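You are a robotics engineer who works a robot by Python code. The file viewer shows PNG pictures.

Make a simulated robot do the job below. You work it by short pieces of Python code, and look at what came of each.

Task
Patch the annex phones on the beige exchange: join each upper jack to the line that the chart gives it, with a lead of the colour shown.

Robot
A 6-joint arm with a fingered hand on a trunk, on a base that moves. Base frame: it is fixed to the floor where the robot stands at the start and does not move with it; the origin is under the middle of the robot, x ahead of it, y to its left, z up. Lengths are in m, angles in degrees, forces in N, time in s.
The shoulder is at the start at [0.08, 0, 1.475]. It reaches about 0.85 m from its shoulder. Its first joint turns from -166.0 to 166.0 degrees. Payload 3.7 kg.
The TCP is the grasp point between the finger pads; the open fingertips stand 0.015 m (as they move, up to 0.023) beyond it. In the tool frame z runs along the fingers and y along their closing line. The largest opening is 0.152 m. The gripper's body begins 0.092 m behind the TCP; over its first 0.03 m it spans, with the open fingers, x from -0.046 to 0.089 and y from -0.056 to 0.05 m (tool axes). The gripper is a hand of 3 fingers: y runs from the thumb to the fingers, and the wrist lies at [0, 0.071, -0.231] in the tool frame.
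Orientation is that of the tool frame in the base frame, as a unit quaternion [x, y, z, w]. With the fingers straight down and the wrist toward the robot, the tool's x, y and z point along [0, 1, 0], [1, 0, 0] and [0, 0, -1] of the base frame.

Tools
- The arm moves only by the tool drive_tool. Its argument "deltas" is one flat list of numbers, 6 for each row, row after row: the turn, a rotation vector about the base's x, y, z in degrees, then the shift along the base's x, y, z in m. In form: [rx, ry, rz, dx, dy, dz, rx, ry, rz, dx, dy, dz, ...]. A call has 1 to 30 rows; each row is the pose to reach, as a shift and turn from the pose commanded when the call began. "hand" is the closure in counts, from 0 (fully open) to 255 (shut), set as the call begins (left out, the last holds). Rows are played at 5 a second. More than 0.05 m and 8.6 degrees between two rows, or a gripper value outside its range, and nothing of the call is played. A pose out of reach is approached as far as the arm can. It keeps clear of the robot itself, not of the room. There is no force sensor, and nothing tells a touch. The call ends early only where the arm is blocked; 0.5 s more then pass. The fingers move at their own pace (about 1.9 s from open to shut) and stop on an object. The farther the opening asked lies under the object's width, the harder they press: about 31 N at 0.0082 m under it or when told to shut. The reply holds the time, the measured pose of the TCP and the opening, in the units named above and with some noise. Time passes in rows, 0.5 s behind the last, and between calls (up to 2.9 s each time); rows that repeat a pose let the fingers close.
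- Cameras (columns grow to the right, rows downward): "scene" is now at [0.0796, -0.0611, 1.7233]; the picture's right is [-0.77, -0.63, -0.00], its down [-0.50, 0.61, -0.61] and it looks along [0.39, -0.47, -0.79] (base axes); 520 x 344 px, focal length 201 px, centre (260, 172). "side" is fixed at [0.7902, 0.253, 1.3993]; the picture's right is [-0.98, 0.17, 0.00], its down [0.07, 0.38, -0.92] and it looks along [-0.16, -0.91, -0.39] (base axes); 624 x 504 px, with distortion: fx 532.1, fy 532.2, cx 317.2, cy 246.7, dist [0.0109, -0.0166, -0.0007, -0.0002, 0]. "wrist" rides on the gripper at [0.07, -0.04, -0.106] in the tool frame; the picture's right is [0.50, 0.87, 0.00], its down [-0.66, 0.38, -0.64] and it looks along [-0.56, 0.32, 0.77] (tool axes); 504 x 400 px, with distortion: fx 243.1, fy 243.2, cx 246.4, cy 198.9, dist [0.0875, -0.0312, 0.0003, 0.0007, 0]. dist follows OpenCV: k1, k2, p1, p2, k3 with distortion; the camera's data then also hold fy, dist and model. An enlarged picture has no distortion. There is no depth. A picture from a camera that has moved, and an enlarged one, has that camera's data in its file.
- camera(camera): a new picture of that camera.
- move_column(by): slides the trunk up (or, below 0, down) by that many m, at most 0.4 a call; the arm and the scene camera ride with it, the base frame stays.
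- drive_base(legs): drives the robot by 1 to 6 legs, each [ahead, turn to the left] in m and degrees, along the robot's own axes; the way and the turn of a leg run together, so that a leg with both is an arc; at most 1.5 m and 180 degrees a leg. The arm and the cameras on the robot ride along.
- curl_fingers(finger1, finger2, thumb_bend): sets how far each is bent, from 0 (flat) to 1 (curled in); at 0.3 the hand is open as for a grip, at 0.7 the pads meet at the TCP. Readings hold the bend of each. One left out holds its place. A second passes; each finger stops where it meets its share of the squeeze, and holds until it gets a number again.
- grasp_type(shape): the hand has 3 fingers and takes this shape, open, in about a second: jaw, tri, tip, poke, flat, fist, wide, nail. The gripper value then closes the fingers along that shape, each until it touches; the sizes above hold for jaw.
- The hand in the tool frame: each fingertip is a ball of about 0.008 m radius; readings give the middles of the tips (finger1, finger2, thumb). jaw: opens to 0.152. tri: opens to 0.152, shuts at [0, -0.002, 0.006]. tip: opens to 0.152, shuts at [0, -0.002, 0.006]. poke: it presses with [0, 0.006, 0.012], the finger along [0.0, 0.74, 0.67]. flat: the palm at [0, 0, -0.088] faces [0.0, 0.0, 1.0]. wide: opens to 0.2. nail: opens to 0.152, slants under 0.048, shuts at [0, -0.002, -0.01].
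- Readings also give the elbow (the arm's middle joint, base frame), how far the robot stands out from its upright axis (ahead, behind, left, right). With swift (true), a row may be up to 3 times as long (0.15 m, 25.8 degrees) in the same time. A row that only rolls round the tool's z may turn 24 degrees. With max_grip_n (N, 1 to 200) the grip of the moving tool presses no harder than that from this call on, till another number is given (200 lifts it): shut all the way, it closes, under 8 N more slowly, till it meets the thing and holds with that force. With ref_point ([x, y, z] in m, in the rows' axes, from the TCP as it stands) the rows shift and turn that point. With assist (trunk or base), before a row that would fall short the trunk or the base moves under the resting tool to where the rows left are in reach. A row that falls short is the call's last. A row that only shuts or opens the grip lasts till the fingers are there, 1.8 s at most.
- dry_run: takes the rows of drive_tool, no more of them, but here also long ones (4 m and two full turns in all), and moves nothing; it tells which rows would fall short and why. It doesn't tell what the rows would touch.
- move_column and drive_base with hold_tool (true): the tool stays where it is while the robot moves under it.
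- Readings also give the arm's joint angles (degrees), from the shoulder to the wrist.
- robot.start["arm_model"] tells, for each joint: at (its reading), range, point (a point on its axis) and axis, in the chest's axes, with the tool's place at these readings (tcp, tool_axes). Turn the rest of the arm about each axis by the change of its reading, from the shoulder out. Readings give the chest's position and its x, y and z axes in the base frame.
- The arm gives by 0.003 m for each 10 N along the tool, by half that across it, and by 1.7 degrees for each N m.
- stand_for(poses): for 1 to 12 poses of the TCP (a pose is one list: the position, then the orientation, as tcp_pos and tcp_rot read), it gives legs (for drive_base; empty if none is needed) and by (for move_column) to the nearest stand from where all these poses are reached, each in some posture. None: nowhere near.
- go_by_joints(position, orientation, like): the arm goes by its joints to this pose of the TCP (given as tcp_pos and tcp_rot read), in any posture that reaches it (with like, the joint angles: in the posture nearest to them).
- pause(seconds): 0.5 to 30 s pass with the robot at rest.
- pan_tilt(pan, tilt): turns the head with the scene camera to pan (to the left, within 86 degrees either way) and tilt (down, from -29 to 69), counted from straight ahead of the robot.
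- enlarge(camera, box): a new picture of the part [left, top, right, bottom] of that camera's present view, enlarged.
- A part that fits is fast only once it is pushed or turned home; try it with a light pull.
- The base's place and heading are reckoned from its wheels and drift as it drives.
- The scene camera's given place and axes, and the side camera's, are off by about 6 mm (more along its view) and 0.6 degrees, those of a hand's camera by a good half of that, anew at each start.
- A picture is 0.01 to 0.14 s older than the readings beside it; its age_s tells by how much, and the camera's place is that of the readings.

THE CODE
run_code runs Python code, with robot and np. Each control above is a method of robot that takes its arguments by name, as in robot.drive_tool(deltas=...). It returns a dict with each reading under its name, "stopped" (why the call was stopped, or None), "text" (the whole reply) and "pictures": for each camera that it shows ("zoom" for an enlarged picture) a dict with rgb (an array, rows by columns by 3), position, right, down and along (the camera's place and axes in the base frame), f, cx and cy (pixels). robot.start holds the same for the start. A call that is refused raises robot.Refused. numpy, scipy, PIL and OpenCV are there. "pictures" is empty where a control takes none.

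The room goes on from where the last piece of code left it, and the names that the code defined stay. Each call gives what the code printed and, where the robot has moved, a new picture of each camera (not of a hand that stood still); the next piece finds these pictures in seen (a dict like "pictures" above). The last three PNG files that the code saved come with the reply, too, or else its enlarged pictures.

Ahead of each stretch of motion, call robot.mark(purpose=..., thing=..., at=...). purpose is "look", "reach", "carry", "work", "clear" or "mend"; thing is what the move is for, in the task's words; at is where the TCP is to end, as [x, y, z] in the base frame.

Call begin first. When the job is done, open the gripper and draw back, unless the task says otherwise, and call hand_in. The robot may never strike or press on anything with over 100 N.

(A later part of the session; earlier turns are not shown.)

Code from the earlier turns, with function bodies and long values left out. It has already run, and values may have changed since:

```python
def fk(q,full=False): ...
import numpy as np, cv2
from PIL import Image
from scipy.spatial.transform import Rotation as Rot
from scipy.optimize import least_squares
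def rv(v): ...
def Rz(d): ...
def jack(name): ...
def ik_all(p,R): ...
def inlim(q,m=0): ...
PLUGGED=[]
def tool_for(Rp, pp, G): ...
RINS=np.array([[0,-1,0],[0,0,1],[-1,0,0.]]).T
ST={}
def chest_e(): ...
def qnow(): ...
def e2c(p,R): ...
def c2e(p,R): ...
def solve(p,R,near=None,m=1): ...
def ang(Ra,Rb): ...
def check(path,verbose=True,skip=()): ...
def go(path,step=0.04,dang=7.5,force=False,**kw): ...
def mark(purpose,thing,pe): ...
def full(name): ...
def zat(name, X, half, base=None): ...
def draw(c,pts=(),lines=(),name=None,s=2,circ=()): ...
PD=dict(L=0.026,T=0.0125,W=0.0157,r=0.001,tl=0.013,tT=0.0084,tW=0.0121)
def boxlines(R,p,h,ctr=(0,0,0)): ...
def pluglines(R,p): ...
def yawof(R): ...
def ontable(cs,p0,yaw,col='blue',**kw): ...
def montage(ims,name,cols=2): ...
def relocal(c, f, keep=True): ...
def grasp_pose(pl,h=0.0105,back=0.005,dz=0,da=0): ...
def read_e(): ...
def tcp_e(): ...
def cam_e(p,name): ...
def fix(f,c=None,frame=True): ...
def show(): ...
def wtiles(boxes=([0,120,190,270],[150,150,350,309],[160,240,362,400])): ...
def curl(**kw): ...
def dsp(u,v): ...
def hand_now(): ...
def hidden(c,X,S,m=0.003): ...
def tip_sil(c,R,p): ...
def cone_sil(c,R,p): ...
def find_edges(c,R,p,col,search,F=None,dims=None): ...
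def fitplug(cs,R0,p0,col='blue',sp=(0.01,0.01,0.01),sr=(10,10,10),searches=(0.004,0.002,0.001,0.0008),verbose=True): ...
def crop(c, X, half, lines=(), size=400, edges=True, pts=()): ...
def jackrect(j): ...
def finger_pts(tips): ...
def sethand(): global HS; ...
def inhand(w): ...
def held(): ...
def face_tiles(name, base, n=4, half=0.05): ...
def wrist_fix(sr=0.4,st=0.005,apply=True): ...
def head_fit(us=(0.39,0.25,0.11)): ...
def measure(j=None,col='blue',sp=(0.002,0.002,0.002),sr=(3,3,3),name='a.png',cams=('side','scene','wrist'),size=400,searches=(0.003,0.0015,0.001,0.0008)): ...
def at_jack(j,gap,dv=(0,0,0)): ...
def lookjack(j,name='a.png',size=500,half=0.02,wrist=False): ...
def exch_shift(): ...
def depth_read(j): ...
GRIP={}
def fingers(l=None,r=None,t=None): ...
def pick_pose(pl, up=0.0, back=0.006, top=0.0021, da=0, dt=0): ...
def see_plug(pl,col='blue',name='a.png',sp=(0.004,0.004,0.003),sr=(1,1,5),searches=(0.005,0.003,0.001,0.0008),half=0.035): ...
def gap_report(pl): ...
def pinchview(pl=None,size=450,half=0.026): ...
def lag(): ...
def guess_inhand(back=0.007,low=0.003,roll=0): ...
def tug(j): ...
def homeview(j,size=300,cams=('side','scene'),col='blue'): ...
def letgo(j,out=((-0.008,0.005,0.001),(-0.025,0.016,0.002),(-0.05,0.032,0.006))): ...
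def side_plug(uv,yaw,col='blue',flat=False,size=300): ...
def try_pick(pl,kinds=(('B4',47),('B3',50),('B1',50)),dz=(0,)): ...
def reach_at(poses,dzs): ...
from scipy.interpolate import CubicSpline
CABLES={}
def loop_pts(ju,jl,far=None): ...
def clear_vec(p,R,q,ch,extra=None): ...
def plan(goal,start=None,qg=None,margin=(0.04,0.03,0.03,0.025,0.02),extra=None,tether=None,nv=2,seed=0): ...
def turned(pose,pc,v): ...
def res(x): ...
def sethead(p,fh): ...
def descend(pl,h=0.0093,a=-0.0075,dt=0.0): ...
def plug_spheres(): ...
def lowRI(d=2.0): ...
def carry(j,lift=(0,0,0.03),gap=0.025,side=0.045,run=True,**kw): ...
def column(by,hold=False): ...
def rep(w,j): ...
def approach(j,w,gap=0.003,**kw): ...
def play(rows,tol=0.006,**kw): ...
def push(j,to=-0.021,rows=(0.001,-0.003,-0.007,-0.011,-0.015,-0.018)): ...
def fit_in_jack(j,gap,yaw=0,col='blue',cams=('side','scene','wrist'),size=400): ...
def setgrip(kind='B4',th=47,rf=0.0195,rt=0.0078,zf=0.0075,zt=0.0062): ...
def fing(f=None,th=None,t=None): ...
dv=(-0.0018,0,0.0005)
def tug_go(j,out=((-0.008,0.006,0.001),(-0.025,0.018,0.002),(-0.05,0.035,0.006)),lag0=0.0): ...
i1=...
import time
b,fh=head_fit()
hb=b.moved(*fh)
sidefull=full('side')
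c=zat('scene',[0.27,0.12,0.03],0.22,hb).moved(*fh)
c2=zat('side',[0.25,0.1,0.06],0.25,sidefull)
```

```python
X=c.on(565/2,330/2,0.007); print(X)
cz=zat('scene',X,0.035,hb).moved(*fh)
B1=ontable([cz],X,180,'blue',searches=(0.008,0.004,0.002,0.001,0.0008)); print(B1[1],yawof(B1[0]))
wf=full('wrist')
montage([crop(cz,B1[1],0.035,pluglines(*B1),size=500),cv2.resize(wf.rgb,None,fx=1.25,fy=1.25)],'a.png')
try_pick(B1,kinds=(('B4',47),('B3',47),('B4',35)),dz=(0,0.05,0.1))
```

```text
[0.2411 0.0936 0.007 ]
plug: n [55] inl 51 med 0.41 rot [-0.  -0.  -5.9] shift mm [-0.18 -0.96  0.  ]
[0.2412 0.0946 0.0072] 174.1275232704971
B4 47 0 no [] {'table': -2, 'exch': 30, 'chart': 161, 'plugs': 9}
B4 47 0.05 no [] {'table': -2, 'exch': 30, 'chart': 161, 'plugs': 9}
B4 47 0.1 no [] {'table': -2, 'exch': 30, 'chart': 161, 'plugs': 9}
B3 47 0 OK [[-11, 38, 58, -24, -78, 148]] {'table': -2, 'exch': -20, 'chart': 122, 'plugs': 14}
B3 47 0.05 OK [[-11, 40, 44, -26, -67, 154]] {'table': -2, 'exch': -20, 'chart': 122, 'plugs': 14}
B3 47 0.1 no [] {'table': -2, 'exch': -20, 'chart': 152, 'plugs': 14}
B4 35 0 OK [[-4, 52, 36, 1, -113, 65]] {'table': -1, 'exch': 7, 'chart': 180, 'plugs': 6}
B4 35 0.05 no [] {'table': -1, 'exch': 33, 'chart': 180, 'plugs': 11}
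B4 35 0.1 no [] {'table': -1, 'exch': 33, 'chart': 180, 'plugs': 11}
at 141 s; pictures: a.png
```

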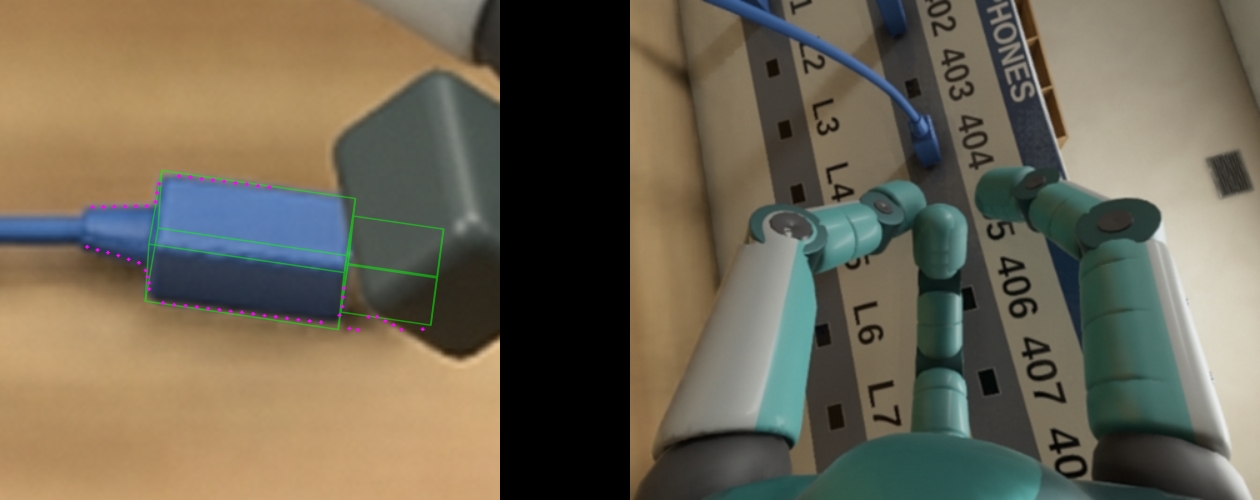

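```python
ST['usetip']=False
for flat in (False,True):
    R0=Rz(178)@(rv([np.pi/2,0,0]) if flat else np.eye(3)); hh=PD['T']/2 if flat else PD['W']/2
    w=fitplug([cz],R0,np.array([0.2412,0.0946,hh]),'blue',sp=(0.02,1e-5,0.02) if flat else (0.02,0.02,1e-5),sr=(0.01,20,0.01) if flat else (0.01,0.01,20),searches=(0.003,0.002,0.001,0.0008)); print(flat,w[1],yawof(w[0]))
    if not flat: B1=w
ST['usetip']=True
code=r'''
def resamp(P,n):
    P=np.array(P,float); d=np.r_[0,np.cumsum(np.linalg.norm(np.diff(P,axis=0),axis=1))]
    Q=CubicSpline(d,P)(np.linspace(0,d[-1],400)); d=np.r_[0,np.cumsum(np.linalg.norm(np.diff(Q,axis=0),axis=1))]
    return np.stack([np.interp(np.linspace(0,d[-1],n),d,Q[:,k]) for k in range(P.shape[1])],1)
def rod(endA,endB,views=(),init=None,L=0.45,n=31,Lg=0.085,w=1.0):
    # endA,endB: plug poses; views: (camera, traced pixels); gives the cable's middle line
    ds=L/(n-1); ea=[endA[1]-endA[0][:,0]*(PD['L']/2+k*ds) for k in(0,1)]; eb=[endB[1]-endB[0][:,0]*(PD['L']/2+k*ds) for k in(1,0)]
    V=[(c,resamp(uv,200)) for c,uv in views]
    if init is None:
        c,uv=V[0]; uv=resamp(uv,n); s=np.linspace(0,L,n)
        z=0.003+np.maximum((ea[0][2])*np.exp(-(s/0.13)**2),(eb[1][2])*np.exp(-((L-s)/0.13)**2)); init=np.array([c.on(*a,b) for a,b in zip(uv,z)])
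    def P(x): return np.r_[ea,x.reshape(-1,3),eb]
    def res(x):
        X=P(x); o=[(np.linalg.norm(np.diff(X,axis=0),axis=1)-ds)/0.0004,(np.diff(X,2,axis=0)/ds**2*np.sqrt(ds)).ravel(),np.sqrt(2*ds/Lg**3*np.maximum(X[:,2]+0.05,0.001)),np.minimum(0,X[:,2]-0.002)/0.0005]
        for k,(c,uv) in enumerate(V):
            Y=resamp(X,120) if k else X; p=c.proj(Y); D=np.linalg.norm(p[:,None]-uv[None],axis=2); sc=c.depth(Y).mean()/c.f
            o.append(w*(D.min(1) if k==0 else D.min(0)[::20])*sc/0.002)
        return np.concatenate(o)
    x=least_squares(res,np.array(init)[2:-2].ravel(),x_scale=0.005,max_nfev=60).x
    return P(x)
def injack(j): return (RINS,jack(j)+[0,PD['L']/2,0])
'''
open('lib13.py','w').write(code); exec(code)
tB=np.array([(455,110),(440,200),(425,280),(410,335),(385,385),(350,405),(320,408),(298,385),(300,355),(335,325),(400,318),(470,324),(540,329)])/2
tA=np.array([(309,100),(302,180),(315,260),(342,335),(353,390),(343,425),(318,437),(285,420),(252,365),(238,300),(245,235),(257,192)])/2
sB=np.array([(432,215),(400,260),(375,315),(357,362)])/1.6
sA=np.array([(305,205),(285,240),(277,290),(277,335)])/1.6
t0=time.time()
cB=rod(injack('404'),B1,[(c,tB),(c2,sB)]); cA=rod(injack('402'),injack('L1'),[(c,tA),(c2,sA)]); print(time.time()-t0)
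print(np.c_[cB,cA].round(3))
montage([draw(c,pts=list(cB)+list(cA),s=1.5),draw(c2,pts=list(cB)+list(cA),s=1.1),draw(wf,pts=list(cB[:12])+list(cA[:12]),s=1.2)],'a.png')
```

```text
plug: n [47] inl 47 med 0.35 rot [-0.  -0.  -3.5] shift mm [-0.06  0.13  0.  ]
False [0.2413 0.0945 0.0072] 174.5413375437558
plug: n [48] inl 48 med 0.43 rot [ 0. -3.  0.] shift mm [-0.04 -0.   -0.85]
True [0.2412 0.0938 0.0062] 175.04943832791926
22.39284586906433
[[0.317 0.027 0.152 0.408 0.027 0.152]
 [0.317 0.042 0.152 0.408 0.042 0.152]
 [0.318 0.057 0.148 0.408 0.056 0.147]
 [0.32  0.071 0.142 0.407 0.068 0.138]
 [0.321 0.083 0.134 0.407 0.078 0.127]
 [0.323 0.095 0.125 0.406 0.086 0.114]
 [0.325 0.106 0.115 0.404 0.092 0.1  ]
 [0.326 0.117 0.104 0.402 0.097 0.086]
 [0.329 0.128 0.094 0.4   0.101 0.072]
 [0.332 0.138 0.083 0.396 0.106 0.058]
 [0.336 0.149 0.073 0.392 0.111 0.045]
 [0.341 0.158 0.063 0.387 0.118 0.032]
 [0.348 0.167 0.052 0.382 0.126 0.021]
 [0.358 0.173 0.043 0.377 0.137 0.012]
 [0.37  0.176 0.035 0.375 0.15  0.005]
 [0.384 0.175 0.028 0.376 0.165 0.002]
 [0.396 0.169 0.023 0.382 0.177 0.003]
 [0.406 0.158 0.021 0.394 0.185 0.008]
 [0.41  0.144 0.02  0.407 0.184 0.015]
 [0.408 0.129 0.019 0.419 0.177 0.021]
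 [0.4   0.116 0.019 0.428 0.167 0.027]
 [0.388 0.107 0.017 0.436 0.155 0.032]
 [0.374 0.1   0.016 0.442 0.142 0.036]
 [0.36  0.097 0.014 0.447 0.129 0.04 ]
 [0.345 0.095 0.011 0.451 0.115 0.045]
 [0.33  0.094 0.009 0.453 0.101 0.049]
 [0.315 0.093 0.008 0.454 0.086 0.054]
 [0.3   0.093 0.007 0.454 0.072 0.057]
 [0.285 0.092 0.007 0.454 0.057 0.061]
 [0.27  0.092 0.007 0.454 0.042 0.062]
 [0.255 0.093 0.007 0.454 0.027 0.062]]
at 141 s; pictures: a.png
```

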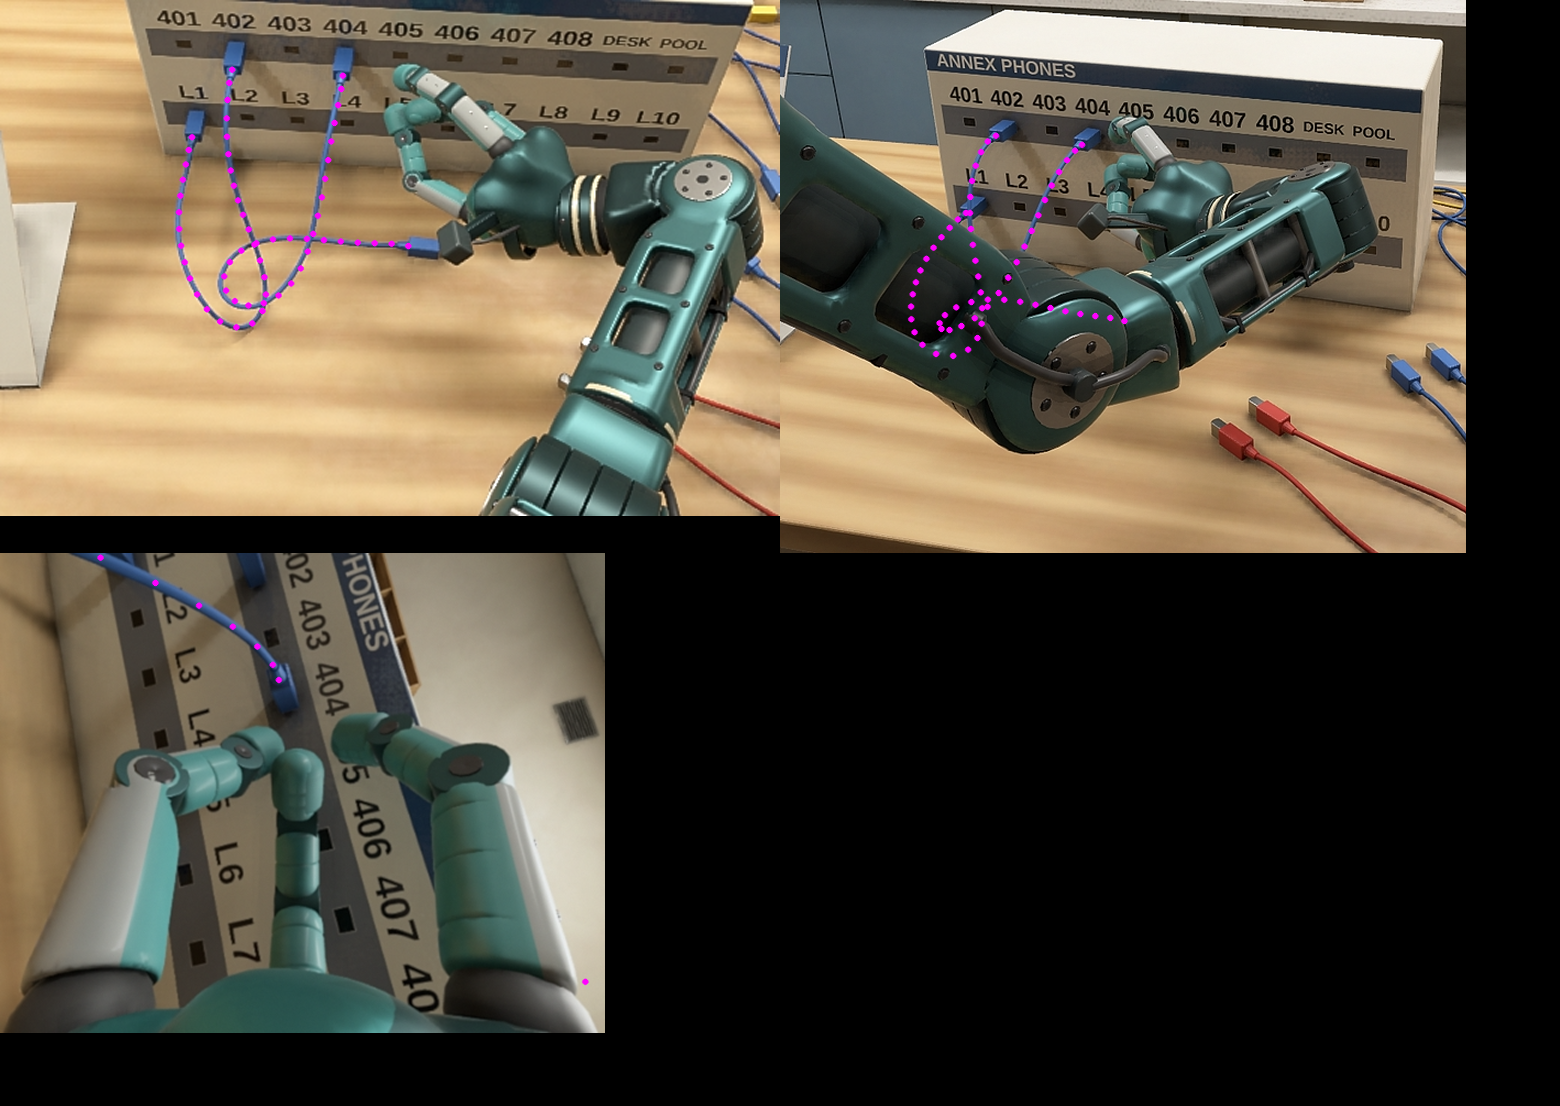

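```python
CABLES.clear(); CABLES['A']=resamp(cA,60); CABLES['B']=resamp(cB,60)[:46]
ch=chest_e()
def rep_pose(p,R,dz=0):
    Rc,tc=chest_e(); ch=(Rc,tc+[0,0,dz]); S=ik_all(Rc.T@(p-ch[1]),Rc.T@R); ok=[q for q in S if inlim(q)]
    q=(ok or [s for s in S if s[4]<0] or [None])[0]
    return ('OK' if ok else 'no', None if q is None else np.round(q).astype(int).tolist(), (clear_vec(p,R,q,ch)*1e3).round().astype(int).tolist())
for th in (-20,-10,0,10,20):
    setgrip('B4',th)
    print(th,'pick',rep_pose(*pick_pose(B1,back=0.002,top=0.005)),rep_pose(*pick_pose(B1,back=0.002,top=0.005),0.06))
    for u,n,y in ((0.26,0.11,-100),(0.26,0.08,-110),(0.25,0.13,-95)):
        pl=(Rz(y),np.array([u,n,0.00715])); print('    ',u,n,y,rep_pose(*pick_pose(pl,back=0.002,top=0.005)),rep_pose(*pick_pose(pl,back=0.002,top=0.005),0.06))
setgrip('B4',47)
for u,n,y in ((0.26,0.11,-100),(0.26,0.08,-110),(0.25,0.13,-95),(0.25,0.10,-125),(0.25,0.10,-140)):
    pl=(Rz(y),np.array([u,n,0.00715])); print('47 ',u,n,y,rep_pose(*pick_pose(pl,back=0.0075,top=0.005)),rep_pose(*pick_pose(pl,back=0.0075,top=0.005),0.06))
```

```text
-20 pick ('no', [20, 51, 32, 43, -118, 36], [1, 27, 275, 44, 33]) ('no', None, [1, 42, 275, 44, 33])
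     0.26 0.11 -100 ('no', None, [1, -27, 253, 19, 31]) ('no', None, [1, -27, 253, 19, 31])
     0.26 0.08 -110 ('no', None, [1, -55, 258, 33, 33]) ('no', None, [1, -55, 258, 33, 33])
     0.25 0.13 -95 ('no', None, [1, -7, 260, 21, 30]) ('no', None, [1, -7, 260, 21, 30])
-10 pick ('no', [16, 47, 44, 37, -120, 45], [0, 25, 254, 32, 9]) ('no', None, [0, 41, 254, 32, 9])
     0.26 0.11 -100 ('no', None, [0, 4, 251, 23, 30]) ('no', None, [0, 4, 251, 23, 30])
     0.26 0.08 -110 ('no', None, [0, -25, 254, 30, 32]) ('no', None, [0, -25, 254, 30, 32])
     0.25 0.13 -95 ('no', None, [0, 24, 258, 32, 35]) ('no', None, [0, 24, 258, 32, 35])
0 pick ('no', [12, 46, 50, 30, -121, 50], [0, 24, 235, 30, -8]) ('OK', [12, 51, 26, 26, -105, 41], [0, 24, 235, 30, -8])
     0.26 0.11 -100 ('no', [2, 49, 43, -22, -124, -42], [0, 10, 230, 36, 27]) ('no', None, [0, 37, 249, 37, 27])
     0.26 0.08 -110 ('no', None, [0, 7, 245, 29, 26]) ('no', None, [0, 7, 245, 29, 26])
     0.25 0.13 -95 ('no', [2, 43, 56, -27, -127, -51], [0, 31, 234, 53, 33]) ('OK', [2, 45, 39, -24, -114, -44], [0, 31, 234, 53, 33])
10 pick ('no', [7, 46, 51, 22, -121, 55], [-1, 22, 220, 37, 3]) ('OK', [7, 50, 31, 19, -105, 48], [-1, 22, 220, 37, 3])
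     0.26 0.11 -100 ('no', [1, 39, 65, -25, -126, -42], [-1, 51, 221, 57, 24]) ('OK', [1, 39, 52, -22, -114, -36], [-1, 51, 221, 57, 24])
     0.26 0.08 -110 ('no', [1, 47, 49, -19, -122, -28], [-1, 18, 225, 33, 20]) ('OK', [1, 52, 26, -16, -104, -22], [-1, 18, 226, 33, 20])
     0.25 0.13 -95 ('no', [1, 34, 74, -28, -127, -51], [-1, 73, 229, 79, 33]) ('no', [1, 33, 63, -25, -116, -44], [-1, 73, 229, 79, 33])
20 pick ('no', [3, 47, 49, 13, -119, 58], [-3, 18, 208, 21, 9]) ('OK', [3, 52, 25, 12, -101, 54], [-3, 18, 208, 21, 9])
     0.26 0.11 -100 ('no', [-1, 31, 80, -26, -123, -40], [-3, 80, 214, 82, 23]) ('OK', [-1, 29, 69, -24, -112, -34], [-3, 80, 214, 82, 23])
     0.26 0.08 -110 ('no', [-1, 38, 67, -22, -122, -27], [-3, 54, 209, 50, 16]) ('OK', [-1, 38, 54, -20, -110, -21], [-3, 54, 209, 50, 16])
     0.25 0.13 -95 ('no', [1, 27, 87, -28, -123, -48], [-3, 98, 228, 105, 34]) ('OK', [1, 25, 77, -25, -113, -42], [-3, 98, 228, 105, 34])
47  0.26 0.11 -100 ('OK', [-5, 11, 102, -30, -103, -27], [-5, 107, 211, 121, 26]) ('OK', [-5, 9, 91, -29, -92, -21], [-5, 107, 211, 121, 26])
47  0.26 0.08 -110 ('OK', [-8, 18, 92, -32, -106, -15], [-5, 73, 178, 102, 13]) ('OK', [-8, 17, 80, -30, -96, -8], [-5, 73, 178, 102, 13])
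47  0.25 0.13 -95 ('OK', [-2, 7, 108, -28, -101, -34], [-5, 128, 240, 140, 42]) ('OK', [-2, 5, 97, -28, -90, -28], [-5, 128, 240, 140, 42])
47  0.25 0.1 -125 ('OK', [-10, 20, 89, -32, -114, 1], [-5, 88, 158, 117, 9]) ('OK', [-10, 19, 78, -30, -104, 7], [-5, 88, 158, 117, 9])
47  0.25 0.1 -140 ('no', [-12, 26, 79, -29, -119, 18], [-5, 82, 129, 97, -11]) ('OK', [-12, 26, 66, -26, -108, 25], [-5, 82, 129, 97, -11])
at 141 s; pictures: none, as the robot has not moved
```

```python
for th in (-12,-8,-4):
    setgrip('B4',th)
    print(th,[rep_pose(*pick_pose(B1,back=0.002,top=0.0055),dz) for dz in (0.03,0.045,0.06)])
for th in (0,5,10):
    setgrip('B4',th)
    for u,n,y in ((0.265,0.12,-105),(0.265,0.11,-112)):
        pl=(Rz(y),np.array([u,n,0.00715])); print('    ',th,u,n,y,[rep_pose(*pick_pose(pl,back=0.002,top=0.0055),dz) for dz in (0.03,0.045,0.06)])
setgrip('B4',47); G=GRIP['G']; ST['G']=(G[0],G[1]+G[0]@[0.006,0,-0.002]); ST['RI']=lowRI(2)
print([rep_pose(*at_jack('L2',-0.02),dz) for dz in (0,0.02,0.03,0.045,0.06)])
```

```text
-12 [('OK', [17, 51, 29, 36, -112, 37], [0, 25, 258, 33, 14]), ('no', None, [0, 41, 258, 33, 14]), ('no', None, [0, 41, 258, 33, 14])]
-8 [('OK', [15, 49, 35, 33, -113, 40], [0, 24, 250, 30, 5]), ('OK', [15, 51, 26, 32, -108, 37], [0, 24, 250, 30, 5]), ('no', None, [0, 41, 250, 30, 5])]
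-4 [('OK', [14, 48, 38, 31, -114, 44], [0, 24, 242, 30, -3]), ('OK', [14, 49, 32, 30, -110, 41], [0, 24, 242, 30, -3]), ('OK', [14, 54, 19, 29, -102, 36], [0, 24, 242, 30, -3])]
     0 0.265 0.12 -105 [('no', [2, 48, 39, -18, -121, -34], [-1, 17, 229, 41, 21]), ('no', [2, 49, 33, -18, -116, -33], [-1, 17, 230, 41, 21]), ('OK', [2, 53, 23, -17, -109, -30], [-1, 17, 230, 41, 21])]
     0 0.265 0.11 -112 [('no', [2, 53, 28, -14, -117, -26], [-1, 7, 236, 36, 23]), ('no', None, [-1, 37, 236, 37, 23]), ('no', None, [-1, 37, 236, 37, 23])]
     5 0.265 0.12 -105 [('no', [1, 42, 53, -20, -123, -34], [-1, 38, 223, 51, 19]), ('no', [1, 42, 49, -19, -120, -33], [-1, 38, 223, 51, 19]), ('no', [1, 43, 44, -19, -116, -32], [-1, 38, 223, 51, 19])]
     5 0.265 0.11 -112 [('no', [1, 45, 46, -16, -122, -26], [-1, 26, 229, 44, 20]), ('no', [1, 46, 41, -15, -118, -25], [-1, 26, 229, 44, 20]), ('OK', [1, 47, 35, -14, -114, -23], [-1, 26, 229, 44, 20])]
     10 0.265 0.12 -105 [('no', [0, 37, 63, -21, -124, -34], [-2, 58, 217, 63, 18]), ('no', [0, 37, 59, -21, -121, -33], [-2, 58, 217, 63, 18]), ('no', [0, 37, 56, -20, -117, -31], [-2, 58, 217, 63, 18])]
     10 0.265 0.11 -112 [('no', [0, 40, 57, -17, -123, -25], [-2, 45, 220, 53, 18]), ('no', [0, 40, 53, -17, -120, -24], [-2, 45, 220, 53, 18]), ('no', [0, 40, 49, -16, -116, -23], [-2, 45, 220, 53, 18])]
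[('OK', [11, 31, 46, 67, -76, -46], [9, 4, 149, 28, 4]), ('OK', [11, 34, 36, 68, -73, -53], [9, 4, 149, 28, 4]), ('OK', [11, 36, 28, 70, -71, -58], [9, 4, 149, 28, 4]), ('no', None, [9, 4, 149, 28, 4]), ('no', None, [9, 4, 149, 28, 4])]
at 141 s; pictures: none, as the robot has not moved
```

```python
setgrip('B4',9); pl2=(Rz(-110),np.array([0.26,0.087,0.00715])); print(rep_pose(*pick_pose(pl2,back=0.002,top=0.0055),0.045),rep_pose(*pick_pose(pl2,back=0.002,top=0.0055,up=0.008),0.045))
setgrip('B4',-7)
for up in (0,0.008,0.015,0.02): print(up,rep_pose(*pick_pose(B1,back=0.002,top=0.0055,up=up),0.045),rep_pose(*pick_pose(B1,back=0.002,top=0.0055,up=up,da=0.012,dt=-0.012),0.045))
# plan from the raised trunk without moving
import copy
def with_trunk(dz):
    r=dict(ST['r']); r['chest position']=list(np.array(r['chest position'])+[0,0,dz]); return r
sv=(ST['r'],ST['cmd']); ST['r']=with_trunk(0.045); ST['cmd']=(sv[1][0]+[0,0,0.045],sv[1][1])
hov=pick_pose(B1,back=0.002,top=0.0055,up=0.018,da=0.012,dt=-0.012)
try:
    path=plan(hov); check(path)
finally: ST['r'],ST['cmd']=sv
```

```text
('OK', [1, 48, 37, -17, -112, -25], [-2, 21, 227, 36, 21]) ('OK', [1, 47, 40, -17, -115, -26], [6, 24, 227, 40, 21])
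0 ('OK', [15, 51, 28, 32, -109, 38], [0, 24, 248, 30, 3]) ('OK', [16, 46, 39, 32, -114, 40], [0, 37, 255, 45, 16])
0.008 ('OK', [15, 49, 33, 32, -112, 40], [8, 26, 247, 29, 3]) ('no', [16, 45, 42, 33, -116, 41], [8, 39, 254, 44, 17])
0.015 ('OK', [15, 49, 36, 33, -114, 41], [15, 28, 246, 29, 5]) ('no', [16, 45, 44, 33, -118, 42], [15, 41, 254, 44, 19])
0.02 ('no', [15, 48, 38, 33, -115, 42], [20, 31, 246, 29, 7]) ('no', [16, 44, 46, 34, -119, 43], [20, 42, 254, 44, 21])
Traceback (most recent call last):
  File "code92", line 11, in <module>
    path=plan(hov); check(path)
RuntimeError: goal not reachable
at 141 s; pictures: none, as the robot has not moved
```

```python
code=r'''
def relax(pose,m=1.5,mx=25):
    # lean the hand about the pinch point, as little as needed to keep the wrist bend in range
    pc=pose[0]+pose[1]@GRIP['G'][1]
    S=[q for q in ik_all(*e2c(*pose)) if q[4]<0]
    if S and inlim(S[0],m): return pose
    z=pose[1][:,2]; d=chest_e()[1]-pc; d[2]=0; ax=np.cross(d,z); ax/=np.linalg.norm(ax)
    for a in np.arange(0.25,mx,0.25):
        P=turned(pose,pc,ax*a); S=[q for q in ik_all(*e2c(*P)) if q[4]<0]
        if S and inlim(S[0],m): return P
    raise RuntimeError('no lean helps')
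def with_trunk(dz):
    r=dict(ST['r']); r['chest position']=list(np.array(r['chest position'])+[0,0,dz]); return r
def cabclear(path):
    ch=chest_e(); C=np.array([clear_vec(p,R,None,ch) for p,R in path]); print('clear(table,exch,chart,plugs,cables)',(C.min(0)*1e3).round())
'''
open('lib14.py','w').write(code); exec(code)
sv=(ST['r'],ST['cmd']); ST['r']=with_trunk(0.048); ST['cmd']=(sv[1][0]+[0,0,0.048],sv[1][1])
try:
    h0=pick_pose(B1,back=0.002,top=0.0055,up=0.018,da=0.006,dt=-0.002); hov=relax(h0); print(ang(h0[1],hov[1]),rep_pose(*hov),rep_pose(*pick_pose(B1,back=0.002,top=0.0055)))
    path=plan(hov); check(path); print(np.array([p for p,R in path])[::6].round(3))
finally: ST['r'],ST['cmd']=sv
```

```text
17.25 ('OK', [17, 30, 71, 36, -113, 41], [13, 60, 244, 67, 27]) ('OK', [15, 51, 26, 31, -107, 37], [0, 24, 248, 30, 3])
plan len 0.18 clear(table,exch,chart,plugs,cables) [ 13.  37. 243.  39.  26.] mid [ 48.  37. 257.  40.  43.] tcp lo [0.23 0.05 0.03] hi [0.26 0.11 0.2 ]
ok qmin [  17.   30.   62.   36. -114.  -40.] qmax [  30.   32.   73.   67. -105.   41.] end [  17.   30.   71.   36. -113.   41.] jump 1.6 {'table': 13, 'exch': 37, 'chart': 244, 'plugs': 39}
[[0.256 0.053 0.197]
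 [0.255 0.054 0.181]
 [0.253 0.056 0.166]
 [0.251 0.058 0.152]
 [0.249 0.06  0.139]
 [0.247 0.062 0.127]
 [0.245 0.064 0.115]
 [0.243 0.067 0.102]
 [0.241 0.072 0.087]
 [0.239 0.079 0.071]
 [0.236 0.089 0.053]
 [0.234 0.101 0.036]]
at 141 s; pictures: none, as the robot has not moved
```

```python
print(robot.start['arm_model'])
```

```text
{'at': [69.71, 65.66, 0.0, 40.06, -41.69, -114.98, -84.84], 'range': [[-164.0, 164.0], [-66.0, 124.0], [0.0, 0.0], [2.0, 147.0], [-164.0, 164.0], [-115.0, 55.0], [-172.0, 172.0]], 'point': [[0.08, 0.0003, 0.0983], [0.08, 0.0003, 0.0001], [0.1124, -0.0872, -0.0421], [0.1928, -0.3049, -0.1086], [0.2241, -0.3895, -0.1196], [0.2835, -0.5501, -0.0714], [0.2385, -0.5501, -0.125]], 'axis': [[0.0, -0.0002, -1.0], [-0.938, -0.3468, 0.0001], [0.0, 0.0, 0.0], [-0.938, -0.3468, 0.0001], [0.3338, -0.9028, 0.2712], [-0.7629, -0.0897, 0.6403], [-0.6429, -0.0001, -0.766]], 'slides': [False, False, False, False, False, False, False], 'tcp': [0.2128, -0.5502, -0.3019], 'tool_axes': [[0.0001, 1.0, -0.0002], [1.0, -0.0001, -0.0001], [-0.0001, -0.0002, -1.0]]}
at 141 s; pictures: none, as the robot has not moved
```

```python
for dz in (0.05,0.055,0.06):
  for th in (-7,-5):
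    setgrip('B4',th); a=rep_pose(*pick_pose(B1,back=0.002,top=0.0055),dz); b=rep_pose(*pick_pose(B1,back=0.002,top=0.0055,up=0.018,da=0.002),dz)
    setgrip('B4',9); c_=rep_pose(*pick_pose(pl2,back=0.002,top=0.0055),dz)
    print(dz,th,a,b[:2],c_[:2])
```

```text
0.05 -7 ('OK', [15, 52, 24, 31, -106, 37], [0, 24, 248, 30, 3]) ('OK', [15, 49, 35, 32, -113, 41]) ('OK', [1, 49, 35, -17, -111, -24])
0.05 -5 ('OK', [14, 51, 27, 30, -107, 39], [0, 24, 244, 30, -1]) ('OK', [14, 48, 37, 31, -113, 42]) ('OK', [1, 49, 35, -17, -111, -24])
0.055 -7 ('OK', [15, 55, 16, 30, -102, 34], [0, 24, 248, 30, 3]) ('OK', [15, 50, 32, 32, -112, 40]) ('OK', [1, 49, 32, -16, -109, -24])
0.055 -5 ('OK', [14, 52, 23, 30, -105, 37], [0, 24, 244, 30, -1]) ('OK', [14, 49, 35, 31, -112, 41]) ('OK', [1, 49, 32, -16, -109, -24])
0.06 -7 ('no', None, [0, 40, 248, 30, 3]) ('OK', [15, 50, 30, 32, -110, 38]) ('OK', [1, 50, 29, -16, -107, -23])
0.06 -5 ('no', None, [0, 40, 244, 30, -1]) ('OK', [14, 49, 32, 30, -110, 40]) ('OK', [1, 50, 29, -16, -107, -23])
at 141 s; pictures: none, as the robot has not moved
```

```python
setgrip('B4',-7); ST['what']='blue lead from 404'
mark('reach','free plug of the blue lead from 404',pick_pose(B1,back=0.002,top=0.0055)[0])
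column(0.05); show()
hov=pick_pose(B1,back=0.002,top=0.0055,up=0.018,da=0.002)
path=plan(hov); go(path); show()
w=see_plug(B1,name=None); im1=ST['im']; gap_report(w)
wf=full('wrist'); montage([im1,cv2.resize(wf.rgb,None,fx=1.125,fy=1.125)],'a.png')
```

```text
t 142.1 cmd [0.2562 0.0525 0.2013] read-cmd mm [ 0.6  0.6 -1. ] 0.1 q [  30.4   32.5   61.6   67.6 -104.9  -41.1] bend [0.6, 0.82, 0.66] tips [[0.0231, 0.0128, 0.0071], [0.0098, -0.006, -0.0124], [0.0, -0.0163, 0.0057]]
plan len 0.19 clear(table,exch,chart,plugs,cables) [ 18.  30. 248.  29.   8.] mid [ 56.  30. 283.  43.  40.] tcp lo [0.23 0.05 0.03] hi [0.26 0.1  0.2 ]
ok qmin [  15.   32.   36.   33. -114.  -39.] qmax [  32.   49.   62.   73. -106.   41.] end [  15.   49.   36.   33. -114.   41.] jump 2.0 {'table': 18, 'exch': 30, 'chart': 248, 'plugs': 29}
t 145.9 cmd [0.2358 0.1019 0.0326] read-cmd mm [ 0.2  0.1 -0.6] 0.1 q [  15.2   48.5   36.3   32.6 -113.9   41.1] bend [0.6, 0.82, 0.66] tips [[0.0231, 0.0128, 0.0071], [0.0098, -0.006, -0.0124], [0.0, -0.0163, 0.0057]]
plug: n [61] inl 53 med 0.48 rot [-0.5  0.2  1.3] shift mm [ 1.11 -1.04  0.51]
plug [0.2403 0.0956 0.0077] 175.8
balls (a,t,height) mm  left [-2.9 19.8 27.3] right [ -7.3 -17.1  27.2] tucked [-4.7 -4.  45.9]
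at 146 s; pictures: scene, wrist, side, a.png
```

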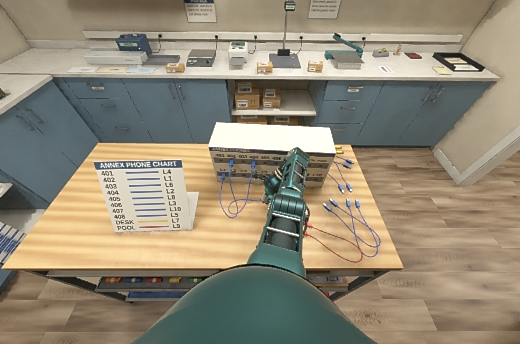

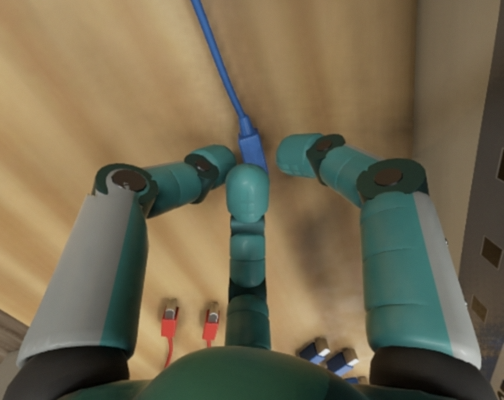

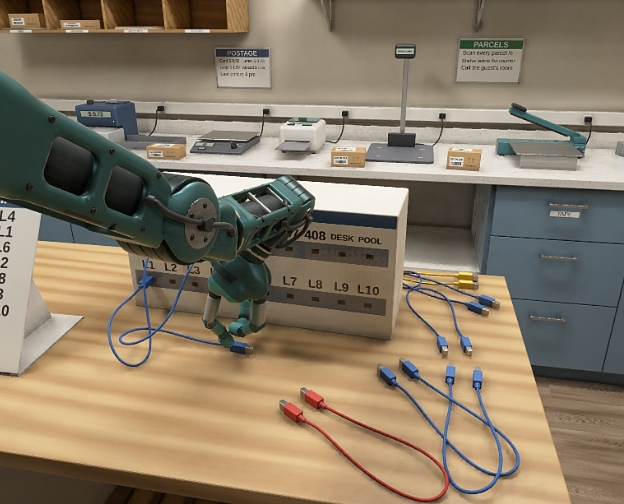

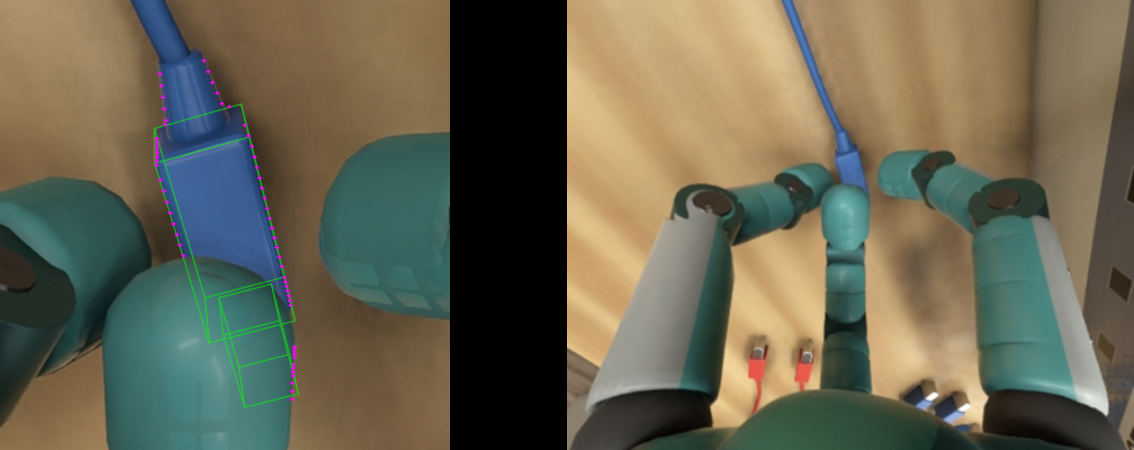

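```python
sidefull=full('side'); cs_=zat('side',w[1],0.03,sidefull); cw=zat('wrist',w[1],0.035)
ims=[]
for flat in (False,True):
    R0=Rz(175.5)@(rv([np.pi/2,0,0]) if flat else np.eye(3)); hh=PD['T']/2 if flat else PD['W']/2
    ST['usetip']=False
    w2=fitplug([cs_,cw],R0,np.array([0.2405,0.095,hh]),'blue',sp=(0.003,0.003,0.003),sr=(2,2,2),searches=(0.003,0.002,0.001,0.0008)); print(flat,w2[1],yawof(w2[0]))
    ims.append(crop(cs_,w2[1],0.03,pluglines(*w2),size=450))
    if not flat: B1=w2
ST['usetip']=True
ims.append(crop(cs_,w2[1],0.03,size=450,edges=False))
montage(ims,'a.png',cols=3)
```

```text
plug: n [38, 50] inl 83 med 0.4 rot [-0.3 -0.2  0.3] shift mm [ 0.47 -0.61  0.  ]
False [0.2401 0.0956 0.0072] 175.8091593770178
plug: n [36, 27] inl 51 med 1.36 rot [ 5.6  3.7 -2.2] shift mm [ 0.19 -0.   -0.64]
True [0.2403 0.0944 0.0062] 179.28030370183268
at 146 s; pictures: a.png
```

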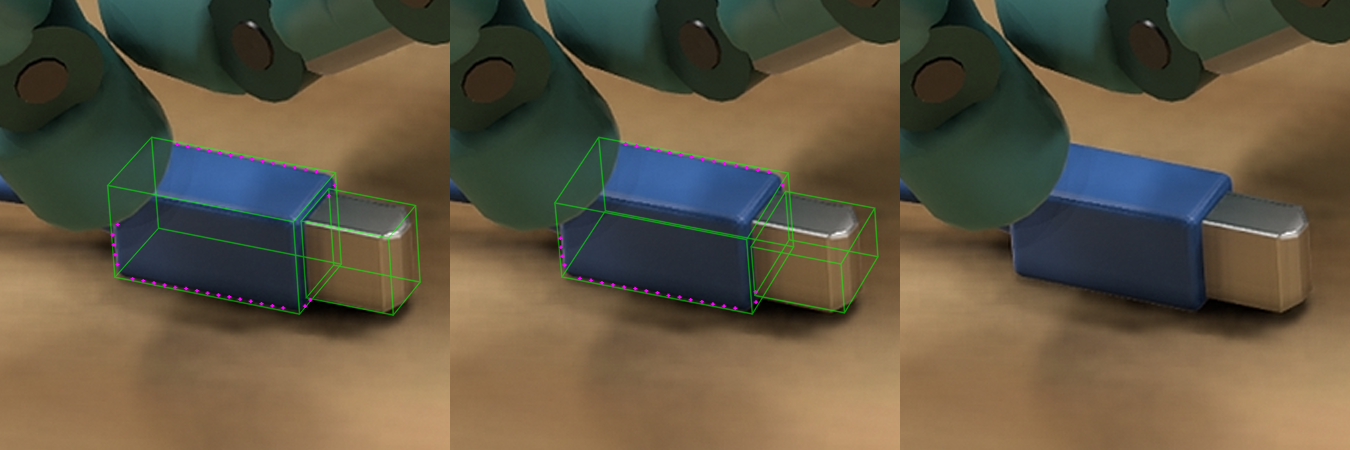

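```python
descend(B1,h=0.0095,a=-0.006,dt=0.0008); lag(); gap_report(B1)
fing(f=0.72,th=0.70); show(); gap_report(B1)
sidefull=full('side')
w=fitplug([zat('side',B1[1],0.03,sidefull),zat('wrist',B1[1],0.026)],*B1,sp=(0.003,0.003,0.002),sr=(5,5,5),searches=(0.003,0.002,0.001,0.0008)); cs=[e[0] for e in ST['lastE']]
montage([crop(c_,w[1],0.03,pluglines(*w),size=450) for c_ in cs],'a.png'); gap_report(w)
```

```text
lag mm [-0.7 -0.  -1.1] rot [-0.2 -0.  -0.1] tips [[0.0231, 0.0128, 0.0071], [0.0098, -0.006, -0.0124], [0.0, -0.0163, 0.0057]]
balls (a,t,height) mm  left [-4.2 19.3  9.6] right [ -7.8 -17.7   9.4] tucked [-5.4 -4.5 28.1]
t 147.9 cmd [0.2364 0.1022 0.0143] read-cmd mm [0.3 0.3 0.5] 0.3 q [  15.1   52.4   24.    30.5 -107.3   35.4] bend [0.64, 0.82, 0.7] tips [[0.0151, 0.0084, 0.0094], [0.0098, -0.006, -0.0124], [0.0004, -0.0104, 0.0071]]
balls (a,t,height) mm  left [-1.9 10.7  6.5] right [ -4.2 -13.1   7.8] tucked [-5.4 -4.5 28.1]
plug: n [31, 33] inl 43 med 1.35 rot [-10.7  11.7  -0.3] shift mm [-1.21 -1.03  2.86]
balls (a,t,height) mm  left [-0.9 11.7  3.6] right [ -2.6 -12.2   5. ] tucked [-4.1 -3.6 25.3]
at 148 s; pictures: scene, wrist, side, a.png
```

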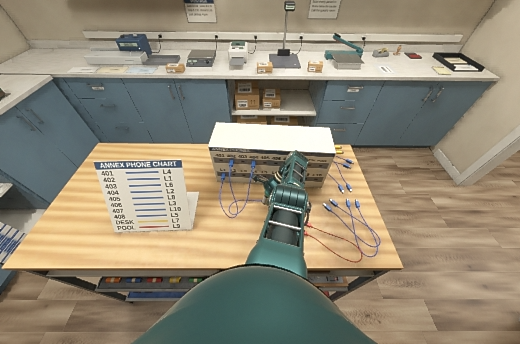

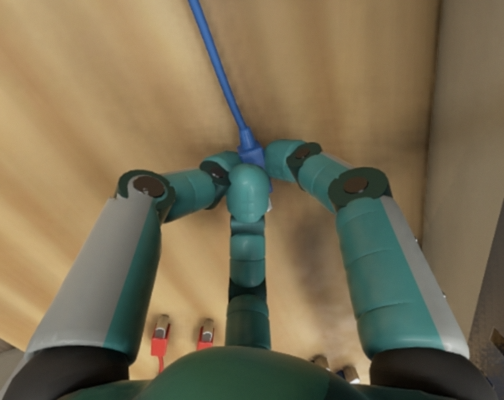

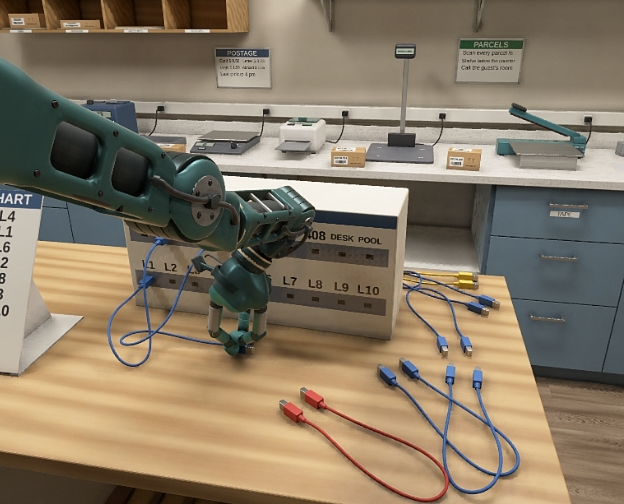

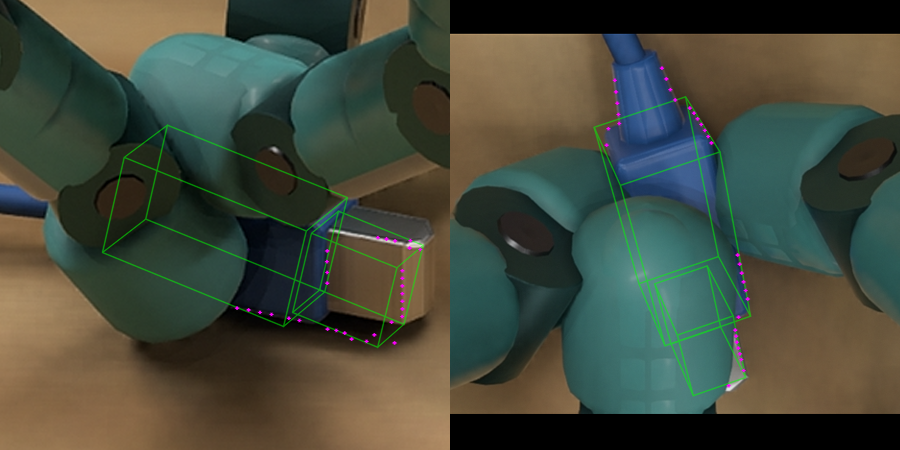

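```python
best=[]
for roll in (-10,-20,-30):
    R0=B1[0]@rv([np.radians(roll),0,0])
    w=fitplug(cs,R0,B1[1]+[0,0,0.002],sp=(0.003,0.003,0.002),sr=(8,3,4),searches=(0.002,0.0015,0.001,0.0008))
    print(roll,w[1],Rot.from_matrix(B1[0].T@w[0]).as_rotvec(degrees=True).round(1)); best+= [crop(c_,w[1],0.026,pluglines(*w),size=400) for c_ in cs]
montage(best,'a.png',cols=2)
```

```text
plug: n [31, 35] inl 47 med 0.84 rot [ 3.9 -0.4  0.2] shift mm [ 0.46 -0.57 -1.12]
-10 [0.2397 0.0964 0.0082] [-6.1 -0.4  0.2]
plug: n [28, 35] inl 43 med 1.23 rot [7.9 8.8 0.9] shift mm [-1.31 -1.28  0.18]
-20 [0.2415 0.0967 0.0098] [-12.1   8.8  -0.7]
plug: n [33, 32] inl 43 med 1.48 rot [18.3 10.6  2.4] shift mm [-1.26 -1.33  0.14]
-30 [0.2414 0.0966 0.0099] [-11.6  10.9  -0.5]
at 148 s; pictures: a.png
```

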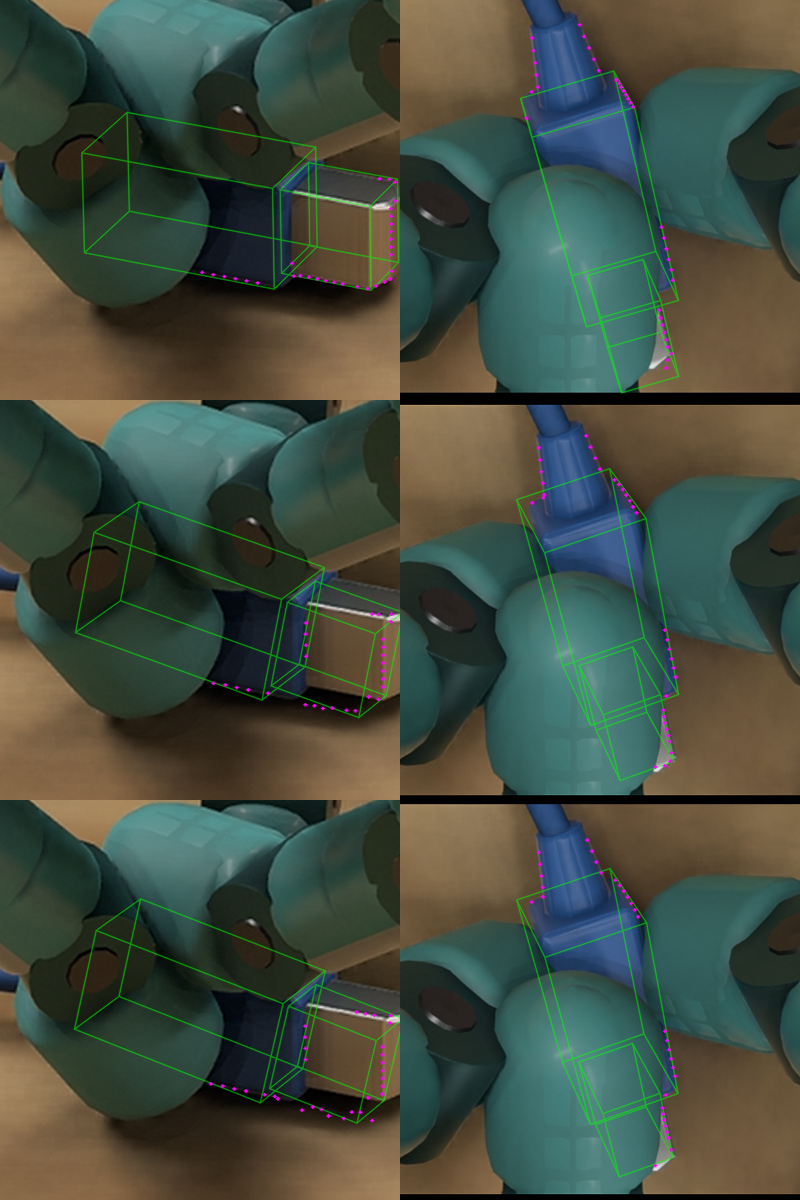

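```python
Gsave=GRIP['G']
def pinch_pose(pc,yaw,th,kind='B4'):
    old=dict(GRIP); setgrip(kind,th); P=tool_for(Rz(yaw),np.array(pc,float),GRIP['G']); GRIP.update(old); return P
p,R=tcp_e(); pc0=p+R@GRIP['G'][1]; print(pc0)
pc1=np.array([0.261,0.089,pc0[2]+0.0022])
path=[]
for s in np.linspace(0,1,41)[1:]:
    e=s*s*(3-2*s); pc=pc0+(pc1-pc0)*e**1.5+np.array([-0.004,0,0.007])*np.sin(np.pi*s)**0.6
    path.append(pinch_pose(pc,175.8+(250-175.8)*e,-7+16*e**1.3))
check(path); cabclear(path)
# tilt back about the pinch, rising to a hover
pl2=(Rz(-110),np.array([0.26,0.087,0.00715]))
path2=[]
for s in np.linspace(0,1,31)[1:]:
    pc=pc1+np.array([0,0,0.016])*np.sin(np.pi/2*s)+Rz(-110)@[-0.006*s,0,0]
    path2.append(pinch_pose(pc,250,9+38*s))
Q=np.array([[q for q in ik_all(*e2c(*P)) if q[4]<0][0] for P in path2]); print(Q[::3].round()); cabclear(path2)
```

```text
[0.242  0.0949 0.0085]
out of reach [0.2336 0.1017 0.0188]
LIMIT qmin [  15.   52.   16.   28. -108.   31.] qmax [  15.   56.   24.   30. -105.   36.] end [  15.   56.   16.   28. -105.   31.] jump 4.6 {'table': 0, 'exch': 19, 'chart': 248, 'plugs': 32}
clear(table,exch,chart,plugs,cables) [ -0.  24. 229.  32.   5.]
[[   1.   46.   41.  -17. -113.  -25.]
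 [   0.   41.   52.  -19. -116.  -25.]
 [  -0.   37.   59.  -20. -116.  -24.]
 [  -1.   34.   66.  -21. -116.  -24.]
 [  -2.   31.   71.  -23. -115.  -22.]
 [  -3.   28.   76.  -24. -114.  -21.]
 [  -4.   25.   79.  -25. -112.  -20.]
 [  -5.   23.   83.  -27. -110.  -18.]
 [  -6.   20.   85.  -28. -107.  -16.]
 [  -7.   18.   87.  -30. -104.  -14.]]
clear(table,exch,chart,plugs,cables) [  2.  48. 205.  42.  11.]
at 148 s; pictures: none, as the robot has not moved
```

```python
def jlift(a,b,h,n=40,pw=0.6):
    qa=solve(*a,m=-1); qb=solve(*b,near=qa,m=-1); out=[]
    for s in np.linspace(0,1,n+1)[1:]:
        e=s*s*(3-2*s); p,R=c2e(*fk(qa+(qb-qa)*e)); pc=p+R@GRIP['G'][1]
        za=(a[0]+a[1]@GRIP['G'][1])[2]; zb=(b[0]+b[1]@GRIP['G'][1])[2]
        out.append((p+[0,0,za+(zb-za)*e+h*np.sin(np.pi*s)**pw-pc[2]],R))
    out[-1]=b; return out
place=pinch_pose(pc1,250,9)
path=jlift(tcp_e(),place,0.006); check(path); cabclear(path)
print(np.array([p+R@GRIP['G'][1] for p,R in path])[::4].round(4))
path2=jlift(place,pinch_pose(pc1+[0,0,0.016]+Rz(-110)@[-0.006,0,0],250,47),0.0); Q=np.array([[q for q in ik_all(*e2c(*P)) if q[4]<0][0] for P in path2]); print(Q[::6].round()); cabclear(path2)
print(np.array([p+R@GRIP['G'][1] for p,R in path2])[::4].round(4))
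```

```text
ok qmin [   1.   48.   25.  -17. -115.  -25.] qmax [  15.   52.   38.   30. -108.   36.] end [   1.   48.   37.  -17. -112.  -25.] jump 2.4 {'table': 0, 'exch': 22, 'chart': 224, 'plugs': 32}
clear(table,exch,chart,plugs,cables) [ -0.  43. 224.  32.  -0.]
[[0.2423 0.0948 0.0099]
 [0.2425 0.0932 0.012 ]
 [0.2434 0.0901 0.0135]
 [0.2454 0.0865 0.0145]
 [0.2484 0.0835 0.0153]
 [0.2521 0.082  0.0157]
 [0.2556 0.0824 0.0158]
 [0.2585 0.0842 0.0154]
 [0.2602 0.0866 0.0146]
 [0.2611 0.0885 0.0132]]
[[   1.   48.   37.  -17. -112.  -25.]
 [   1.   45.   43.  -18. -113.  -24.]
 [  -1.   40.   54.  -21. -113.  -23.]
 [  -3.   33.   66.  -24. -112.  -21.]
 [  -5.   27.   76.  -27. -109.  -18.]
 [  -7.   21.   83.  -29. -105.  -15.]
 [  -8.   17.   88.  -31. -102.  -12.]]
clear(table,exch,chart,plugs,cables) [  1.  43. 204.  40.   9.]
[[0.2612 0.0889 0.0108]
 [0.2613 0.087  0.0114]
 [0.2615 0.0835 0.0128]
 [0.262  0.0799 0.0147]
 [0.2625 0.0777 0.017 ]
 [0.2631 0.0777 0.0193]
 [0.2636 0.0803 0.0217]
 [0.2637 0.0848 0.0238]
 [0.2636 0.0898 0.0254]
 [0.2634 0.0936 0.0265]]
at 148 s; pictures: none, as the robot has not moved
```

```python
path=[(p+np.array([-0.009,0.0,-0.001])*np.sin(np.pi*(i+1)/40),R) for i,(p,R) in enumerate(jlift(tcp_e(),place,0.006))]
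ok,_=check(path); cabclear(path)
path2=[pinch_pose(pc1+np.array([0,0,0.016])*s**2+Rz(-110)@[0.005*np.sin(np.pi*s)-0.006*s,0,0],250,9+38*s) for s in np.linspace(0,1,31)[1:]]
Q=np.array([[q for q in ik_all(*e2c(*P)) if q[4]<0][0] for P in path2]); print(Q.min(0).round(1)); cabclear(path2)
if ok and Q[:,4].min()>-115:
    mark('carry','free plug of the blue lead from 404, turned toward the exchange',place[0])
    go(path,step=0.02,dang=7); lag()
    fing(f=0.60,th=0.66); setgrip('B4',47)
    mark('reach','free plug of the blue lead from 404',pinch_pose(pc1,250,47)[0])
    go(path2,step=0.02,dang=7); show()
    sidefull=full('side'); montage([crop(zat('side',pl2[1],0.05,sidefull),pl2[1],0.05,pluglines(*pl2),size=500),crop(zat('wrist',pl2[1],0.05),pl2[1],0.045,pluglines(*pl2),size=500)],'a.png')
```

```text
ok qmin [   1.   48.   25.  -17. -114.  -25.] qmax [  15.   52.   38.   30. -108.   36.] end [   1.   48.   37.  -17. -112.  -25.] jump 2.4 {'table': 0, 'exch': 22, 'chart': 227, 'plugs': 32}
clear(table,exch,chart,plugs,cables) [ -0.  43. 233.  32.   5.]
[  -7.8   16.3   40.7  -30.9 -114.5  -24.8]
clear(table,exch,chart,plugs,cables) [  1.  47. 205.  42.  11.]
ok qmin [   1.   48.   25.  -17. -114.  -25.] qmax [  15.   52.   38.   30. -108.   36.] end [   1.   48.   37.  -17. -112.  -25.] jump 2.4 {'table': 0, 'exch': 22, 'chart': 227, 'plugs': 32}
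lag mm [-0.4 -1.2  1. ] rot [-0.  -0.1  0.1] tips [[0.0156, 0.0091, 0.0101], [0.0098, -0.006, -0.0124], [0.0, -0.0086, 0.0063]]
ok qmin [  -8.   16.   41.  -31. -115.  -25.] qmax [   1.   46.   88.  -17. -102.  -12.] end [  -8.   16.   88.  -31. -102.  -12.] jump 4.1 {'table': 2, 'exch': 26, 'chart': 183, 'plugs': 38}
t 154.5 cmd [0.2569 0.098  0.0351] read-cmd mm [-0.3  1.   0.4] 0.2 q [  -7.7   16.5   88.1  -30.8 -102.   -12.2] bend [0.6, 0.82, 0.66] tips [[0.024, 0.0132, 0.0073], [0.0098, -0.006, -0.0124], [-0.0003, -0.0155, 0.0054]]
at 154 s; pictures: scene, wrist, side, a.png
```

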